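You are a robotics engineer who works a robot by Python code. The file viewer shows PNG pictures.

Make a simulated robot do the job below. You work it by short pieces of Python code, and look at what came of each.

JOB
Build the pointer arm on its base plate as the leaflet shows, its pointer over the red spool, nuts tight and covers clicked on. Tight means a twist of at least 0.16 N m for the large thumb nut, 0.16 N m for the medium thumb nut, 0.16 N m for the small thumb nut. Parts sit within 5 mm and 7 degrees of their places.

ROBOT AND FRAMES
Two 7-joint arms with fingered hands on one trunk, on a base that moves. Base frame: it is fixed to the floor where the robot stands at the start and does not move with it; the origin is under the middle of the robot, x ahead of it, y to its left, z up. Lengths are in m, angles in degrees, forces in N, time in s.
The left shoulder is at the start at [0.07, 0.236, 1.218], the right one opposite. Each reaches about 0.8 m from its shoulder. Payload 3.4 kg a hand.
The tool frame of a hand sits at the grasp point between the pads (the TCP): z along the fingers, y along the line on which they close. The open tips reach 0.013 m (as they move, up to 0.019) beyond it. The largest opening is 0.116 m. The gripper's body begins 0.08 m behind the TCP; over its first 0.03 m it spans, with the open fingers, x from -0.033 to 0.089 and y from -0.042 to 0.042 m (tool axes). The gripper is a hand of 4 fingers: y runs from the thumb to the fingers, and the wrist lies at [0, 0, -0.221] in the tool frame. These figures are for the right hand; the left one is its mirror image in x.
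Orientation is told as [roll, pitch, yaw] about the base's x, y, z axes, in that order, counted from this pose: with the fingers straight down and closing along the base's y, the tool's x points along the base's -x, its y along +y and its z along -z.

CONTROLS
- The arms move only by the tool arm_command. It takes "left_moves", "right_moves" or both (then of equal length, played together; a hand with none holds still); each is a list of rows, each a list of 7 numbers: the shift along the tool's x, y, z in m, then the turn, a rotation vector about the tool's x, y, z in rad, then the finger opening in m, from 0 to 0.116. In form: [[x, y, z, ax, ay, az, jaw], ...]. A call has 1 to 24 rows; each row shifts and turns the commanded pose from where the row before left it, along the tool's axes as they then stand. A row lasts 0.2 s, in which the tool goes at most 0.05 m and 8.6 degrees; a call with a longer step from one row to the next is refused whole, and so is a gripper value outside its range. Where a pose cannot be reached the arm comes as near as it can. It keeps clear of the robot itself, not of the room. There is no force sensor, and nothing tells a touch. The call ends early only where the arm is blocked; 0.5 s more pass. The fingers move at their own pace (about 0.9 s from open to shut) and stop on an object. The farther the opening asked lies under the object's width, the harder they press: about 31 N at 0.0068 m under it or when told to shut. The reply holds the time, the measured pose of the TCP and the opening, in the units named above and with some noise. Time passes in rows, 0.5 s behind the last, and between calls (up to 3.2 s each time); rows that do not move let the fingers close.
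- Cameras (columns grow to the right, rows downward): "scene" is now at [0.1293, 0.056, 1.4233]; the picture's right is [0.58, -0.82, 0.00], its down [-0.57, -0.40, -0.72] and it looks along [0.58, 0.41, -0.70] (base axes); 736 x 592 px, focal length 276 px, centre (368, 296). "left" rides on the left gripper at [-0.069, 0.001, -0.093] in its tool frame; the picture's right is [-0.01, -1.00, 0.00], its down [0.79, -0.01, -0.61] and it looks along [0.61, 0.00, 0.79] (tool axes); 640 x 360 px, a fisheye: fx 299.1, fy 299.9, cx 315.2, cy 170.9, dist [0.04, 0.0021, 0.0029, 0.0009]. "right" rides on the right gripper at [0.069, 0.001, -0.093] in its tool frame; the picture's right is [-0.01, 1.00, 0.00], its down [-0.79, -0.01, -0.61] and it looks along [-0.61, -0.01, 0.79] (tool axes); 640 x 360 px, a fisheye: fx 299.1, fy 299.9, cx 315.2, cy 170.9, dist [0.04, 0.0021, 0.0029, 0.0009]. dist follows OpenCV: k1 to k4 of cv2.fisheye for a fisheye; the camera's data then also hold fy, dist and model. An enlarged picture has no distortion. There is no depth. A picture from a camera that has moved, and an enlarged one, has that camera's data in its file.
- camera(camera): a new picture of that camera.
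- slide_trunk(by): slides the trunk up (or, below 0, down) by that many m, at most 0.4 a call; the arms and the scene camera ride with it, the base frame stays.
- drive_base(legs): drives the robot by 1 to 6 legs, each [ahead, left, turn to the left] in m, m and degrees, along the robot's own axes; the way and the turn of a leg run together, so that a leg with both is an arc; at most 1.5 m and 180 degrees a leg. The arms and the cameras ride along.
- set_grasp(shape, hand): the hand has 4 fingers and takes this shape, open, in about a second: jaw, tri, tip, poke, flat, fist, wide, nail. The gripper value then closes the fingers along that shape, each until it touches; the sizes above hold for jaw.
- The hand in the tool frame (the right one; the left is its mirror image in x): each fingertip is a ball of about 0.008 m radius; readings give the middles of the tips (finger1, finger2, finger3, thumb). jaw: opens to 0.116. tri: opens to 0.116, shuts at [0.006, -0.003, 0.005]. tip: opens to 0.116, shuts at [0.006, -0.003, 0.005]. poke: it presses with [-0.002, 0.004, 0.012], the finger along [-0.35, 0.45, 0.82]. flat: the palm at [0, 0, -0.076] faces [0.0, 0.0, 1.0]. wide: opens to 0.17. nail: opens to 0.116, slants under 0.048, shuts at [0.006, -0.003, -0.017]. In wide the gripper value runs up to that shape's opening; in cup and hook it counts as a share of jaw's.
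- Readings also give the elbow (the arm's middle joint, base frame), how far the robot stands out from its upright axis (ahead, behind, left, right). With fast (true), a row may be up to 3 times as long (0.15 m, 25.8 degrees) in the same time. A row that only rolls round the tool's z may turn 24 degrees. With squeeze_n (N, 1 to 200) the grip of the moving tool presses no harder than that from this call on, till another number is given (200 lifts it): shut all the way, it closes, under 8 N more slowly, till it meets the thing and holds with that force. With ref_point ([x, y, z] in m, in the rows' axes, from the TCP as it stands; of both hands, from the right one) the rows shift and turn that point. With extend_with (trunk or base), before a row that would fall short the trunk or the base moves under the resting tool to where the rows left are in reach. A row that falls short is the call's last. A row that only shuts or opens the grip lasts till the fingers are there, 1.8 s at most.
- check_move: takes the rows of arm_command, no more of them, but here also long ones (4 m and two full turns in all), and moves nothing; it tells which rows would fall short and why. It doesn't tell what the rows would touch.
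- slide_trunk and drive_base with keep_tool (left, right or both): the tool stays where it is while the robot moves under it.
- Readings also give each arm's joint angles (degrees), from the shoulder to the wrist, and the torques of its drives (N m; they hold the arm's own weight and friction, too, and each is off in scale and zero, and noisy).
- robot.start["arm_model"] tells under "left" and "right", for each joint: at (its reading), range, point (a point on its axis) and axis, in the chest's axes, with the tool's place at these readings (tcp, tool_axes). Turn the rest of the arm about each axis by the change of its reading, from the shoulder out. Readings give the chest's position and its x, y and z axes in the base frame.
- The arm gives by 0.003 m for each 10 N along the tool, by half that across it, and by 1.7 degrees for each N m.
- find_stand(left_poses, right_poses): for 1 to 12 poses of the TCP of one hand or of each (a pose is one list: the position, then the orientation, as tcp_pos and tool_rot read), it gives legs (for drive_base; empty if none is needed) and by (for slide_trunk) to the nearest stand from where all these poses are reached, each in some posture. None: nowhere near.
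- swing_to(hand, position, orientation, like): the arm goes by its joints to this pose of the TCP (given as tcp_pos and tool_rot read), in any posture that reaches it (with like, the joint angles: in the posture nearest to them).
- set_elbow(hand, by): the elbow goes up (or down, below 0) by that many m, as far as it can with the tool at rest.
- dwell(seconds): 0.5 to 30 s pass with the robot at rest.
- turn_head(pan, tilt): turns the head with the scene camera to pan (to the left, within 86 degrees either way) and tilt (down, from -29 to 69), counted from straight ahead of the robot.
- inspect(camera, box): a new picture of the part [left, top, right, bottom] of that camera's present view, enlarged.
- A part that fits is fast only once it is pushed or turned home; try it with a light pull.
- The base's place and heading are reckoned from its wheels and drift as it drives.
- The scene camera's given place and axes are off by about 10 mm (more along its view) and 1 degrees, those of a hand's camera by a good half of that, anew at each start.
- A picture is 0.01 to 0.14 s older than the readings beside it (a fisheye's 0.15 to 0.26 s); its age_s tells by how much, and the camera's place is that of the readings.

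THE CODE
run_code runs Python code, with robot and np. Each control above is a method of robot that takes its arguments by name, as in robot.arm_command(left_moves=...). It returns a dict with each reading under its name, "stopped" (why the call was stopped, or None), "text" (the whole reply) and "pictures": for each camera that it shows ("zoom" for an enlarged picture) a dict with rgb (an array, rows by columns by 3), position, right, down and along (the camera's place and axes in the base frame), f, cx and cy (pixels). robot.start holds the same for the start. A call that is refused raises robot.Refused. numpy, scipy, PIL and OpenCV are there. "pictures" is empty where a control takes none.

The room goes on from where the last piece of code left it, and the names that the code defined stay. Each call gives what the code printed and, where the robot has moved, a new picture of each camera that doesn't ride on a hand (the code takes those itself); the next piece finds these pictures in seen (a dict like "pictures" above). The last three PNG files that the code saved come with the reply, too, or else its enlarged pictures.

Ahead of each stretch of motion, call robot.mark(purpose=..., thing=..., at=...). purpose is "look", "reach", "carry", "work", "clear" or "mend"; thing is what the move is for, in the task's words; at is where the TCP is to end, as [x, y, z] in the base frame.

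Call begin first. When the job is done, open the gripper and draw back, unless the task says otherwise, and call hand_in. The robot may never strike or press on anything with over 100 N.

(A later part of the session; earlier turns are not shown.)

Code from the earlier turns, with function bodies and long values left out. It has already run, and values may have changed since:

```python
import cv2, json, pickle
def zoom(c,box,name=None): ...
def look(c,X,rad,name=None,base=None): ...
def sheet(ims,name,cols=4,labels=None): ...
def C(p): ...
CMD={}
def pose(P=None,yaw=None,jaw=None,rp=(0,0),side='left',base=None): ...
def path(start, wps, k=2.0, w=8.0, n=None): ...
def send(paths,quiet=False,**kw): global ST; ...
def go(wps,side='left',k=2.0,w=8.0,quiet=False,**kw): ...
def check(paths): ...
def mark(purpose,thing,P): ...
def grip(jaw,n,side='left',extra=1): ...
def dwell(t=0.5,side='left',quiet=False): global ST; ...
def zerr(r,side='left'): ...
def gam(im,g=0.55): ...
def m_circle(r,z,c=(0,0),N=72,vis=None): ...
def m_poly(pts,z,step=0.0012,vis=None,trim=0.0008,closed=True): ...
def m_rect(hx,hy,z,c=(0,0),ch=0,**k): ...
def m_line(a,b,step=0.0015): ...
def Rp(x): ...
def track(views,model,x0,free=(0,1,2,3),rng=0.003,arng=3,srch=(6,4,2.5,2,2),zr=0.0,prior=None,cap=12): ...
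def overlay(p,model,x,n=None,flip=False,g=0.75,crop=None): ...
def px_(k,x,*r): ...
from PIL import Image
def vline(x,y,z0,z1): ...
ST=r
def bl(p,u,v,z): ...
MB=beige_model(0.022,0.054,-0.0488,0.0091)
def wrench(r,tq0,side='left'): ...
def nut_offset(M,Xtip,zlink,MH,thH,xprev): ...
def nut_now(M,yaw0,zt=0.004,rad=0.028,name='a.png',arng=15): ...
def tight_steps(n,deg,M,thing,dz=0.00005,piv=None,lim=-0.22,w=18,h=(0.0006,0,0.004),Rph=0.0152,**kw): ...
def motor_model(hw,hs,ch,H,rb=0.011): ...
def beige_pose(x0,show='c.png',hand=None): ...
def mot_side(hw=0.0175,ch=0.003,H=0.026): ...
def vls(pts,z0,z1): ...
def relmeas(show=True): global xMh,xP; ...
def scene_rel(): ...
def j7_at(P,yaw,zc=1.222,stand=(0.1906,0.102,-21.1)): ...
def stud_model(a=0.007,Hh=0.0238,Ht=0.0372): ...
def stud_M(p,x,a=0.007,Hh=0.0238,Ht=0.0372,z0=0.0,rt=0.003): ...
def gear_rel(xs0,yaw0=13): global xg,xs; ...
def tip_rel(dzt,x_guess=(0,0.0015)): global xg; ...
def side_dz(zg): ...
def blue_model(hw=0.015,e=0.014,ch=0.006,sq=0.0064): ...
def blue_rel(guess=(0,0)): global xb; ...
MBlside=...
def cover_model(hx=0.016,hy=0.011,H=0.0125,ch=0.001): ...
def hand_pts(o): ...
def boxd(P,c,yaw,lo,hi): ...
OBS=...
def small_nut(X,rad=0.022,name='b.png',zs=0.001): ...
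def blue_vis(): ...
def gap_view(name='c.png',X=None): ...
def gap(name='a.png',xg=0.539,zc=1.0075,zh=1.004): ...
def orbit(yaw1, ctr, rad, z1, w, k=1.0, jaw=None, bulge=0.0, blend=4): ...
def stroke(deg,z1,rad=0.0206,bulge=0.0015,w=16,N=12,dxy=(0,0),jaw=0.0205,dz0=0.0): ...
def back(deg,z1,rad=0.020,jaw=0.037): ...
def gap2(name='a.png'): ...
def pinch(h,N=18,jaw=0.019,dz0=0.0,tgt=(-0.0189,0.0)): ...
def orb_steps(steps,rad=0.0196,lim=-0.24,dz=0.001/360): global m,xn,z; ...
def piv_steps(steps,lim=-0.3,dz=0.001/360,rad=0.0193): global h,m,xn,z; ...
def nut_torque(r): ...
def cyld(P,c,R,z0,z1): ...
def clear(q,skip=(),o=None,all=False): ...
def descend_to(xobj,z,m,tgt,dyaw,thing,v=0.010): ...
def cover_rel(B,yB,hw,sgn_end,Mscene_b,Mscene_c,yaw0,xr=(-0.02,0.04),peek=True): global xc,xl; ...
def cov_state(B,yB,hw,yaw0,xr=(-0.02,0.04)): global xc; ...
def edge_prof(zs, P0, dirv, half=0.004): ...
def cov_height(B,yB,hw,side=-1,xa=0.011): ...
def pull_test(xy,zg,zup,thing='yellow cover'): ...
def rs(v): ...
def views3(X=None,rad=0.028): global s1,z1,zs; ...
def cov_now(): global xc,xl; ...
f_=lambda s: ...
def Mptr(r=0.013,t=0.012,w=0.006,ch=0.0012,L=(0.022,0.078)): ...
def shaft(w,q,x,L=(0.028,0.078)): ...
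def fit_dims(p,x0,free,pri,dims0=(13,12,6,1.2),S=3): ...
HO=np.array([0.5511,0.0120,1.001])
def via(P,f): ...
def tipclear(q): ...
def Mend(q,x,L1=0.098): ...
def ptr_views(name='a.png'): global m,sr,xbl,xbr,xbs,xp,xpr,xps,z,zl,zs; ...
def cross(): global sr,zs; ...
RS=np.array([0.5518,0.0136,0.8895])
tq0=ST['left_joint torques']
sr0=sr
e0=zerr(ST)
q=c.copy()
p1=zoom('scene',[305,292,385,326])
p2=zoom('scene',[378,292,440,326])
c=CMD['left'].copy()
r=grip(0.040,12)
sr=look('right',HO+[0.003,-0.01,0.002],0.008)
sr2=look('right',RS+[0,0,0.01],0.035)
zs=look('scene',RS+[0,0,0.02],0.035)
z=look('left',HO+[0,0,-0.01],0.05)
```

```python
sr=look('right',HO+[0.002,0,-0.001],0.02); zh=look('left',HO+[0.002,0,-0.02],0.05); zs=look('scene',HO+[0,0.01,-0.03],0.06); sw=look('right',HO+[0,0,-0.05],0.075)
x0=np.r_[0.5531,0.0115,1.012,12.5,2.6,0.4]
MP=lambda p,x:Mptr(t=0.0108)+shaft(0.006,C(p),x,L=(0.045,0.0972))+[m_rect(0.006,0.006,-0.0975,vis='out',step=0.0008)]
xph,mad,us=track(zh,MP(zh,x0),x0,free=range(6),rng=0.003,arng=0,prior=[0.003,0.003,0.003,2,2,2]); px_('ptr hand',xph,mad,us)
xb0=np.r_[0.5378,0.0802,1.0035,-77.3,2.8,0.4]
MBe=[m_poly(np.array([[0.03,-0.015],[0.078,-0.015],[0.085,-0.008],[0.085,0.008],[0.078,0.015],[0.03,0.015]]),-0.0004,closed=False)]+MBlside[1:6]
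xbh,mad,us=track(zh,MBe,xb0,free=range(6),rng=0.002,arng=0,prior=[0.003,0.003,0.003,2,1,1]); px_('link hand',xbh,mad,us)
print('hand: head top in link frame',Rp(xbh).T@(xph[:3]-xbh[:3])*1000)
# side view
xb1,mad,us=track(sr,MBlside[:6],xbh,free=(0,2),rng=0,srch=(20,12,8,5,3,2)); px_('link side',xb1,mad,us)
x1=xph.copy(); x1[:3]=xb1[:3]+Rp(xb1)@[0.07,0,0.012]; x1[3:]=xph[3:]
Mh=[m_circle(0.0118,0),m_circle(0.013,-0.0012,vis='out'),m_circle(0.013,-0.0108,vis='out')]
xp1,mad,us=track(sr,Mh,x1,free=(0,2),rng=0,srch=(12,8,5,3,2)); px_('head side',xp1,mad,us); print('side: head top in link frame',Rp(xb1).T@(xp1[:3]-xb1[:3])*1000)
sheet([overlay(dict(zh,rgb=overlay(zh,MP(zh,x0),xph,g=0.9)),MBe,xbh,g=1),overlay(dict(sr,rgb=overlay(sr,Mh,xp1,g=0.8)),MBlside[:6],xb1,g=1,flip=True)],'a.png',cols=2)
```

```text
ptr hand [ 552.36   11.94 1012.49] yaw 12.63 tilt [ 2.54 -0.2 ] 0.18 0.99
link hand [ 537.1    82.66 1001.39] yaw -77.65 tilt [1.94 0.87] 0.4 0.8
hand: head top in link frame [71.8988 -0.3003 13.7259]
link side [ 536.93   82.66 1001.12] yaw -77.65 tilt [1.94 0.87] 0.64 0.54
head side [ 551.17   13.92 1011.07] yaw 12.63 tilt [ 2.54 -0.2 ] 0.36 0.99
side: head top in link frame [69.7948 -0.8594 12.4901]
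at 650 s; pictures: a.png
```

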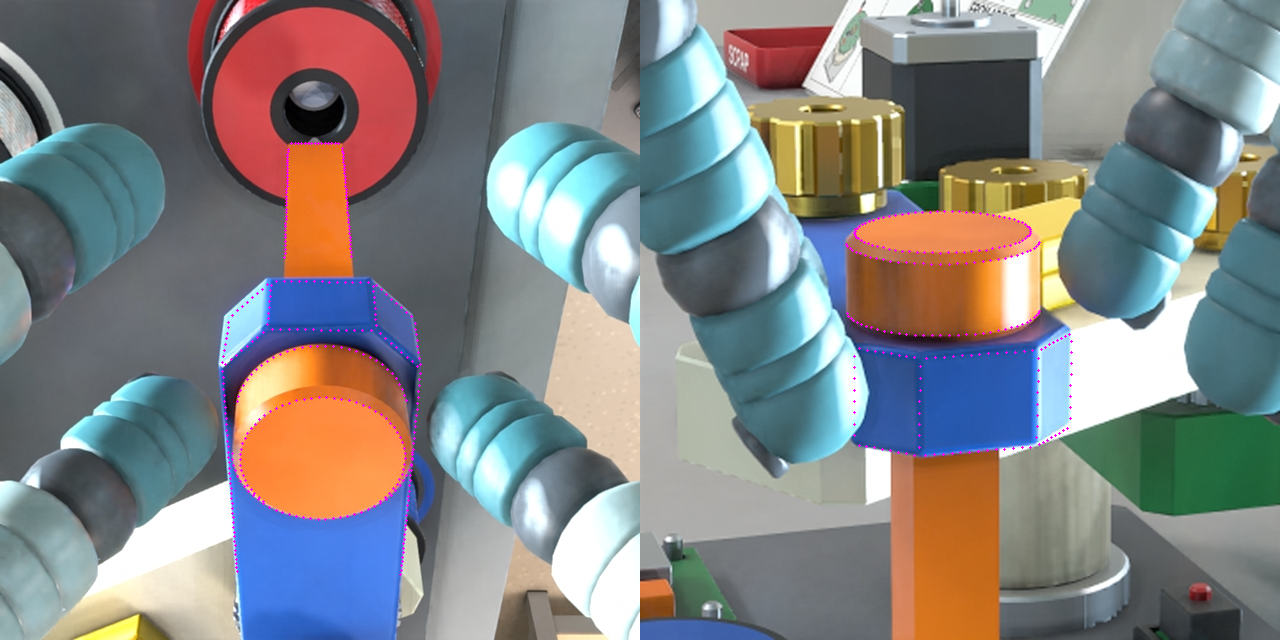

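```python
Ms=[m_circle(0.025,-0.0003),m_circle(0.011,0)]
xs_h,mad,us=track(zh,Ms,np.r_[0.5535,0.0137,0.8895,0,0,0],free=(0,1),rng=0.003,arng=0); px_('spool hand',xs_h,mad,us)
for L in (0,0.05,0.114): print('hand: pointer point',L,np.round((xph[:3]+Rp(xph)@[0,0,-L]-xs_h[:3])*1000,1))
xs_s,mad,us=track(zs,Ms,np.r_[0.5528,0.0135,0.8895,0,0,0],free=(0,1),rng=0.003,arng=0); px_('spool scene',xs_s,mad,us)
xs_r,mad,us=track(sw,Ms,np.r_[0.552,0.0137,0.8895,0,0,0],free=(0,1),rng=0.003,arng=0); px_('spool side',xs_r,mad,us)
xj,mad,us=track([zs,sw],[m_circle(0.0118,0)]+shaft(0.006,C(zs),xph,L=(0.06,0.0972))[:0]+[vline(sx*0.006,sy*0.006,-0.097,-0.055) for sx,sy in ((-1,-1),(-1,1),(1,-1))],xph,free=range(6),rng=0.002,arng=0,prior=[0.004,0.004,0.004,1,2,2]); px_('ptr scene+side',xj,mad,us)
for L in (0,0.05,0.114): print('scene+side: pointer point',L,np.round((xj[:3]+Rp(xj)@[0,0,-L]-(xs_s[:3]+xs_r[:3])/2)*1000,1))
for nm in ('MB','MGL2','MG'):
    M_=globals().get(nm)
    if M_: print(nm,[(np.round(e['P'].min(0)*1000,1).tolist(),np.round(e['P'].max(0)*1000,1).tolist()) for e in M_])
print(OBS)
pa=zoom('scene',[255,312,485,470]); Image.fromarray(cv2.resize(gam(pa['rgb'],0.8),None,fx=2,fy=2,interpolation=cv2.INTER_CUBIC)).save('a.png')
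```

```text
spool hand [553.39  14.32 889.5 ] yaw 0.00 tilt [0. 0.] 0.37 0.89
hand: pointer point 0 [ -1.   -2.4 123. ]
hand: pointer point 0.05 [-0.9 -0.2 73. ]
hand: pointer point 0.114 [-0.6  2.7  9.1]
spool scene [552.84  13.5  889.5 ] yaw 0.00 tilt [0. 0.] 0.22 0.83
spool side [552.    13.37 889.5 ] yaw 0.00 tilt [0. 0.] 0.38 1.0
ptr scene+side [ 551.88   11.53 1011.55] yaw 12.65 tilt [2.74 0.42] 0.25 0.87
scene+side: pointer point 0 [ -0.5  -1.9 122. ]
scene+side: pointer point 0.05 [-0.9  0.5 72.1]
scene+side: pointer point 0.114 [-1.4  3.5  8.2]
MB [([-19.5, -21.8, -0.3], [79.5, -21.8, -0.3]), ([-19.5, 21.8, -0.3], [79.5, 21.8, -0.3]), ([-10.8, -9.7, 0.0], [10.8, 9.7, 0.0]), ([43.0, -6.0, 0.0], [65.0, 6.0, 0.0]), ([44.0, -5.0, 5.0], [64.0, 5.0, 5.0]), ([-66.8, -18.0, 7.4], [-30.8, 18.0, 7.4]), ([-70.2, -21.4, 8.0], [-27.4, 21.4, 8.0])]
MGL2 [([-24.2, -24.9, 0.0], [161.4, 24.9, 0.0]), ([-24.2, -25.5, -0.6], [162.0, 25.5, -0.6]), ([-14.4, -12.8, 0.0], [14.4, 12.8, 0.0]), ([-13.7, -12.2, -0.6], [13.7, 12.2, -0.6]), ([54.5, -5.5, 5.0], [75.5, 5.5, 5.0])]
MG [([-12.7, -14.3, 0.0], [12.7, 14.3, 0.0]), ([-12.2, -13.7, -0.5], [12.2, 13.7, -0.5]), ([-28.5, -28.5, 0.0], [28.5, 28.5, 0.0]), ([-29.0, -29.0, -0.5], [29.0, 29.0, -0.5])]
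{'beige': ([0.6185, 0.1555], -137.2, [-0.071, -0.022, 0.963], [0.132, 0.022, 0.983]), 'motS': ([0.6185, 0.1555], -137.2, [-0.071, -0.022, 0.98], [-0.027, 0.022, 1.01]), 'shS': ([0.6545, 0.1887], 0, [-0.003, -0.003, 1.0], [0.003, 0.003, 1.028]), 'green': ([0.5854, 0.2931], -77, [-0.082, -0.0255, 0.934], [0.166, 0.0255, 0.955]), 'motL': ([0.573, 0.348], -77, [-0.0255, -0.0255, 0.95], [0.0255, 0.0255, 1.001]), 'shL': ([0.573, 0.348], 0, [-0.003, -0.003, 1.0], [0.003, 0.003, 1.02]), 'spW': ([0.6494, 0.057], 0, [-0.024, -0.024, 0.85], [0.024, 0.024, 0.89]), 'blue': (array([0.5355, 0.0816]), -80, [-0.008, -0.015, 0.99], [0.085, 0.015, 1.005]), 'blue2': (array([0.5355, 0.0816]), -80, [-0.015, -0.008, 0.99], [0.085, 0.008, 1.005])}
at 650 s; pictures: a.png
```

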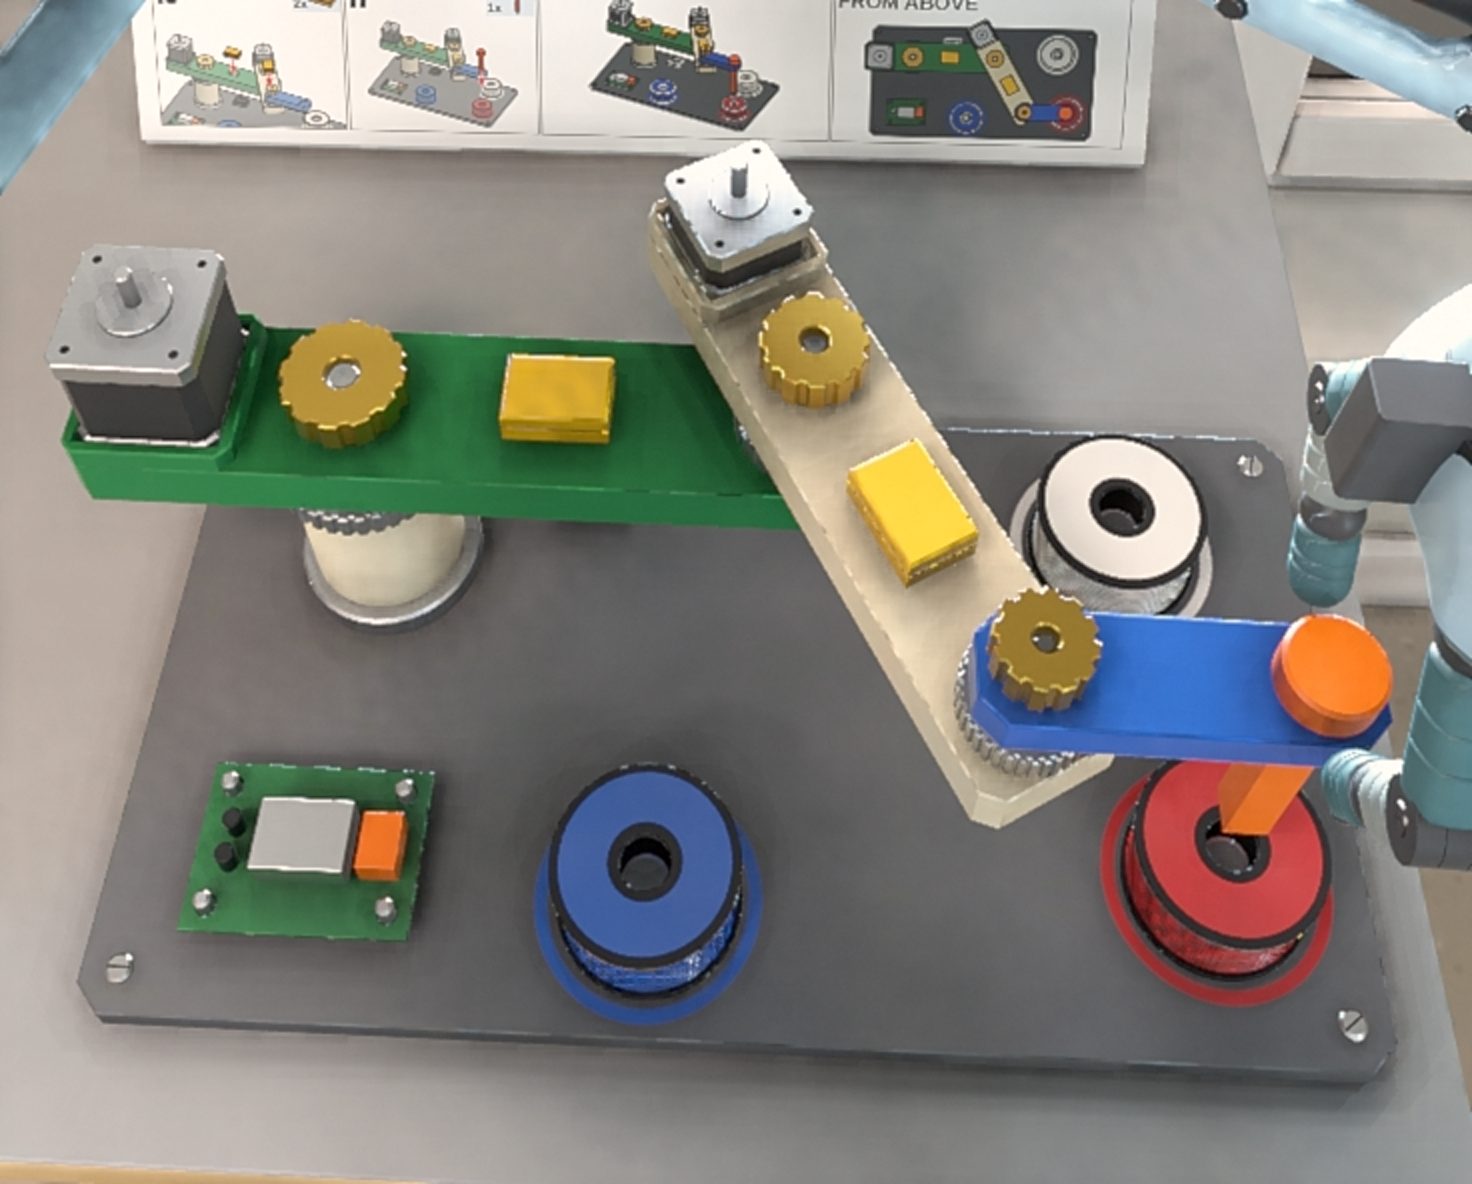

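```python
zg=look('scene',[0.595,0.26,0.955],0.085); zb_=look('scene',[0.595,0.135,0.985],0.075)
MGe=[m_line([-0.022,s*0.0252,-0.0003],[0.105,s*0.0252,-0.0003]) for s in (-1,1)]
xg,mad,us=track(zg,MGe,np.r_[0.5854,0.2931,0.953,-77.3,0,0],free=(0,1,3),rng=0.002,arng=1,prior=[0.001,0.001,0.001,2,1,1]); px_('green',xg,mad,us)
MBe2=MB[:2]+MB[6:7]
xbe,mad,us=track(zb_,MBe2,np.r_[0.6174,0.1555,0.9815,-137.6,0,0],free=(0,1,3),rng=0.002,arng=1,prior=[0.002,0.002,0.001,2,1,1]); px_('beige',xbe,mad,us); print('stud',(xbe[:3]+Rp(xbe)@[0.11,0,0])*1000)
xbl_s,mad,us=track(zs,[m_line([0.018,s*0.015,-0.0003],[0.055,s*0.015,-0.0003]) for s in (-1,1)],np.r_[0.5365,0.0805,1.0035,-77.3,2.7,0.4],free=(0,1,3),rng=0.002,arng=1,prior=[0.001,0.001,0.001,2,1,1]); px_('blue',xbl_s,mad,us)
sheet([overlay(zg,MGe,xg,g=0.8),overlay(zb_,MBe2,xbe,g=0.8)],'a.png',cols=2)
s_n=look('right',[0.5365,0.081,1.008],0.008); s_w=look('right',[0.59,0.13,0.97],0.085)
sheet([cv2.resize(gam(s_n['rgb'],0.7)[::-1,::-1][180:460,180:460],(640,640),interpolation=cv2.INTER_CUBIC),gam(s_w['rgb'],0.8)[::-1,::-1]],'b.png',cols=2)
```

```text
green [587.66 293.12 953.  ] yaw -77.55 tilt [0. 0.] 0.48 0.9
beige [616.5  154.57 981.5 ] yaw -137.76 tilt [0. 0.] 0.16 0.8
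stud [535.0556  80.632  981.5   ]
blue [ 536.07   80.41 1003.5 ] yaw -77.21 tilt [2.7 0.4] 0.43 1.0
at 650 s; pictures: a.png, b.png
```

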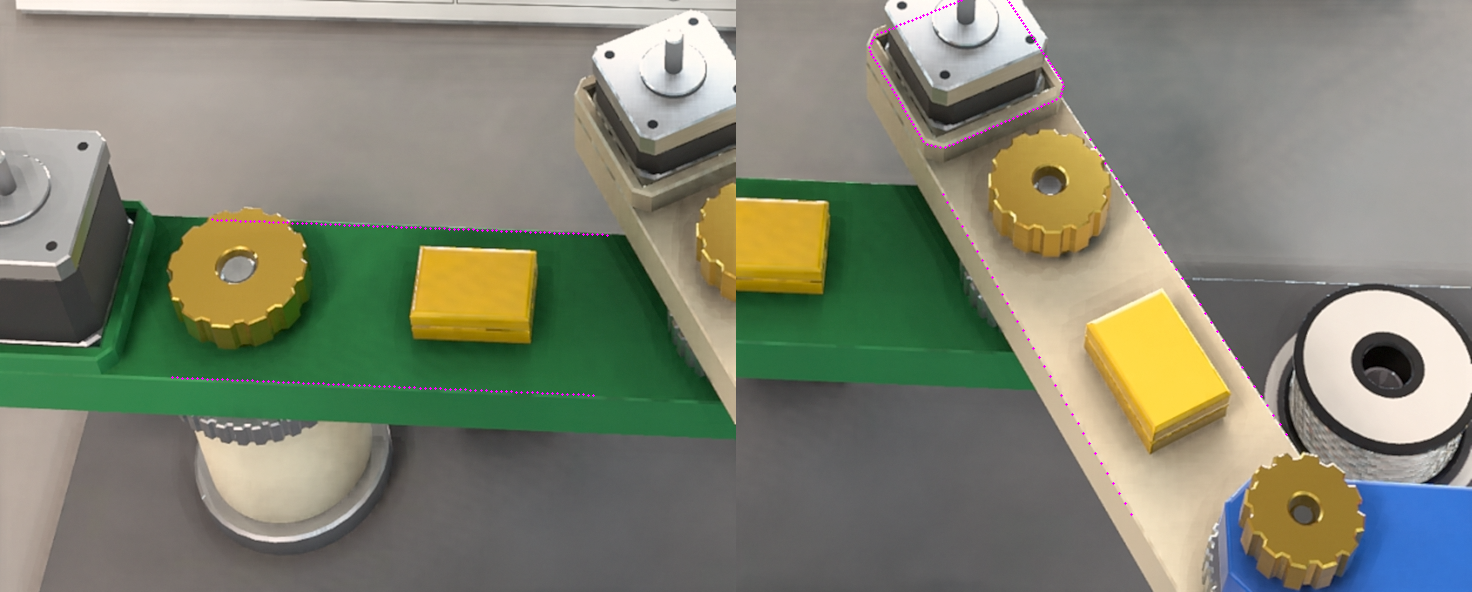

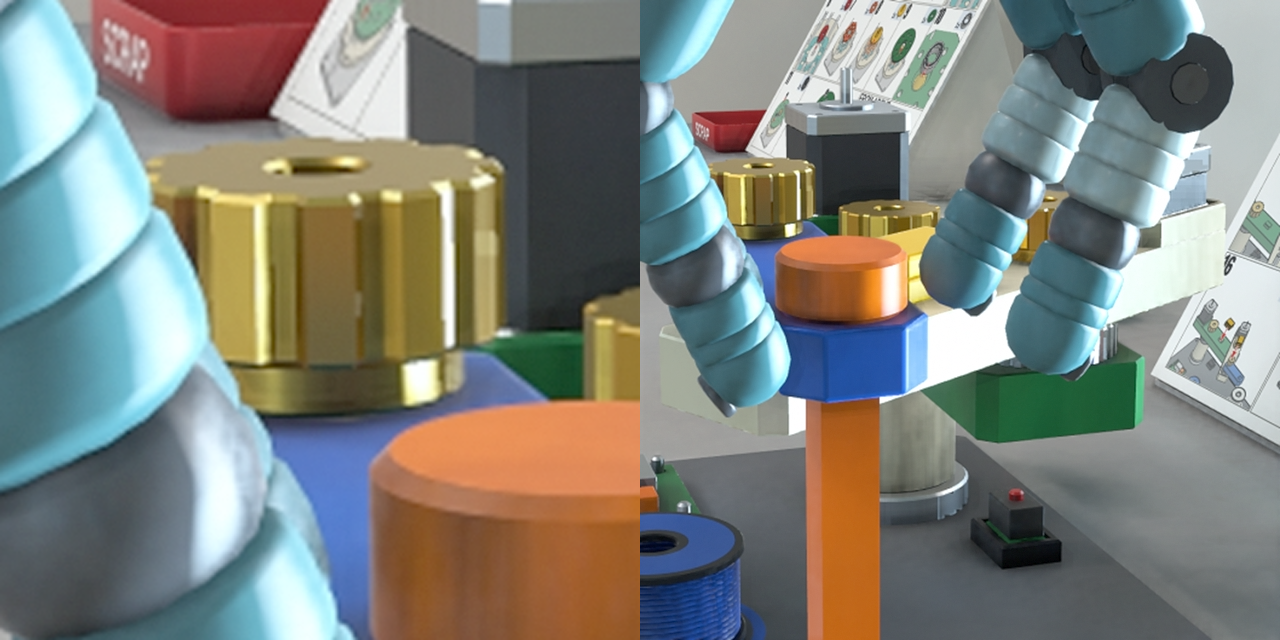

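```python
c=CMD['left'].copy(); w1=c.copy(); w1[2]+=0.04; w1[6]=0.05
w2=pose([0.515,0.0,1.15],-77.9,0.09)
pth=path(c,[(w1,0.018),(w2,0.035)],2); check({'left':pth})
mark('clear','orange pointer',w2)
r=send({'left':pth}); r=dwell(1.0)
pa=zoom('scene',[255,312,485,470]); Image.fromarray(cv2.resize(gam(pa['rgb'],0.8),None,fx=1.6,fy=1.6,interpolation=cv2.INTER_CUBIC)).save('a.png')
sw=look('right',[0.57,0.06,0.945],0.11); Image.fromarray(cv2.resize(gam(sw['rgb'],0.8)[::-1,::-1],None,fx=1.7,fy=1.7,interpolation=cv2.INTER_CUBIC)).save('b.png')
sw2=look('right',HO+[0,0,-0.05],0.075); zs=look('scene',HO+[0,0.01,-0.03],0.06)
xj2,mad,us=track([zs,sw2],[m_circle(0.0118,0)]+[vline(sx*0.006,sy*0.006,-0.097,-0.055) for sx,sy in ((-1,-1),(-1,1),(1,-1))],xj,free=range(6),rng=0.002,arng=0,prior=[0.004,0.004,0.004,1,2,2]); px_('ptr',xj2,mad,us)
for L in (0,0.05,0.114): print(L,np.round((xj2[:3]+Rp(xj2)@[0,0,-L]-(xs_s[:3]+xs_r[:3])/2)*1000,1))
```

```text
check 8 rows: every row is in reach
left fingertips at the last pose, as now bent (base frame): [[0.542, -0.014, 1.15], [0.533, 0.024, 1.15], [0.481, 0.013, 1.15], [0.487, -0.025, 1.15]]
t 652.4 left at [ 516.6    1.1 1155. ] [  0.2  -0.2 -77.9] err [1.6 1.1 5. ] [ 0.2  -0.2  -0.04] open 91.4 q [112  24 -81 112 115 -98 124] tq [10.71, 1.02, 5.42, -1.89, 0.01, -0.1, -0.05] chest z 1.2183
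dwell t 653.4 err [1.5 1.4 4.8] [ 0.2  -0.2  -0.04] open 91.5 tq [9.92, 1.05, 5.11, -2.38, -0.07, -0.02, -0.09] chest [0.1918, 0.0982, 1.2183]
ptr [ 551.94   11.55 1011.6 ] yaw 12.64 tilt [2.76 0.46] 0.25 0.9
0 [ -0.5  -1.9 122.1]
0.05 [-0.9  0.5 72.2]
0.114 [-1.4  3.6  8.2]
at 653 s; pictures: scene, a.png, b.png
```

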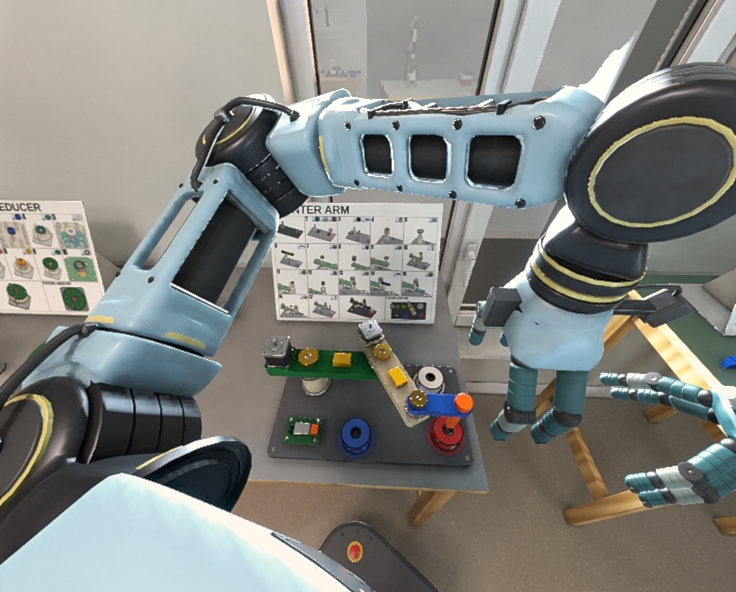

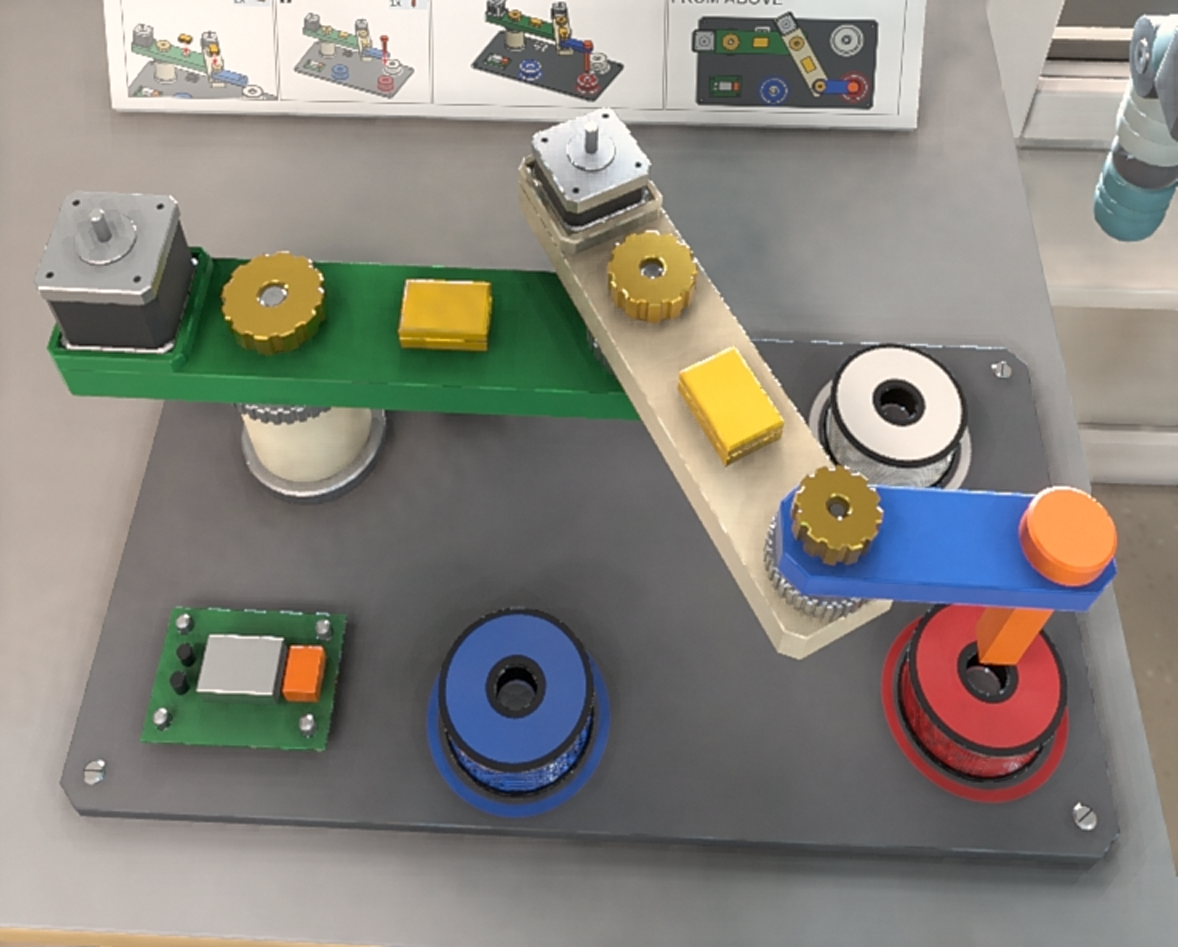

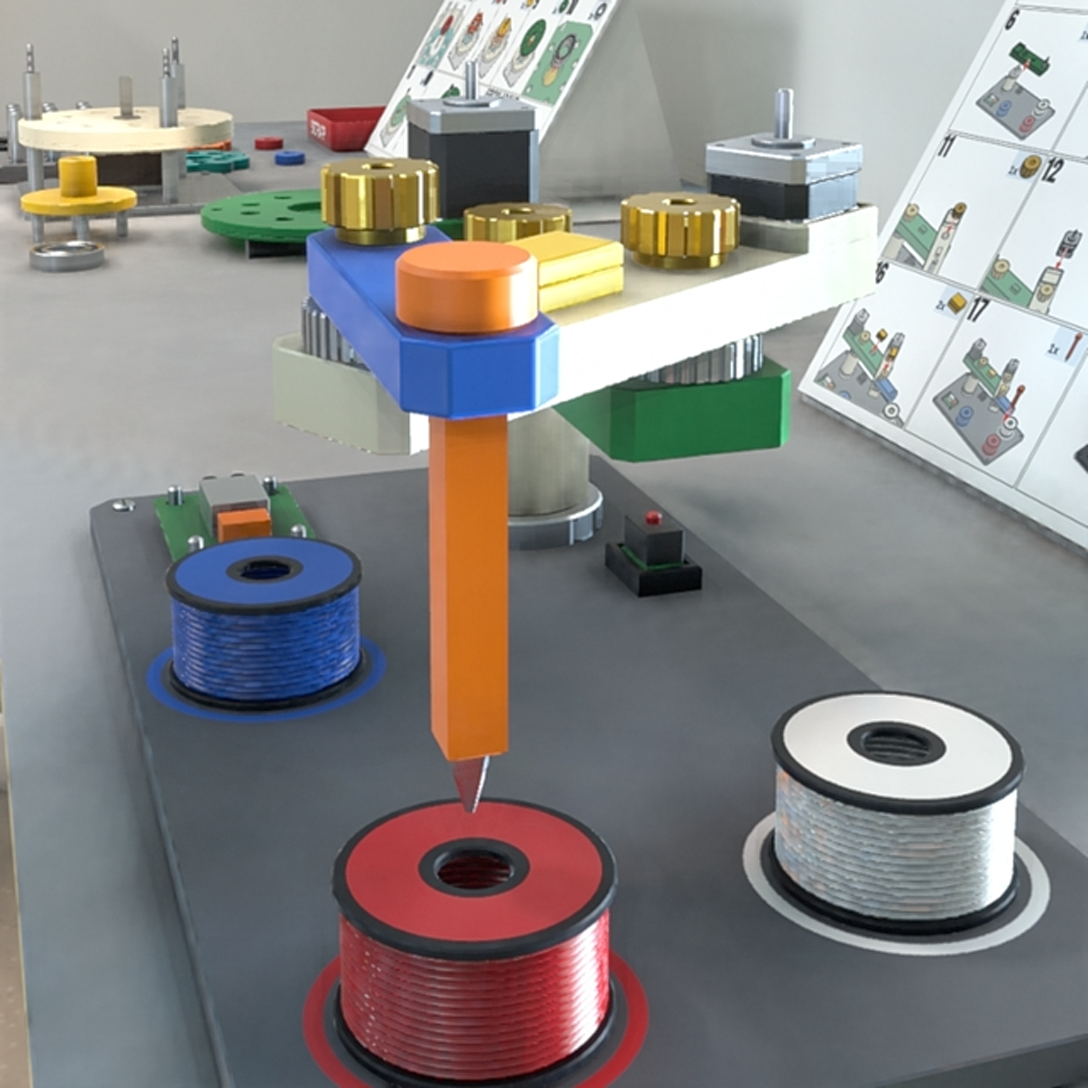

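Request:
hand_in()

```text
Handed in.
```

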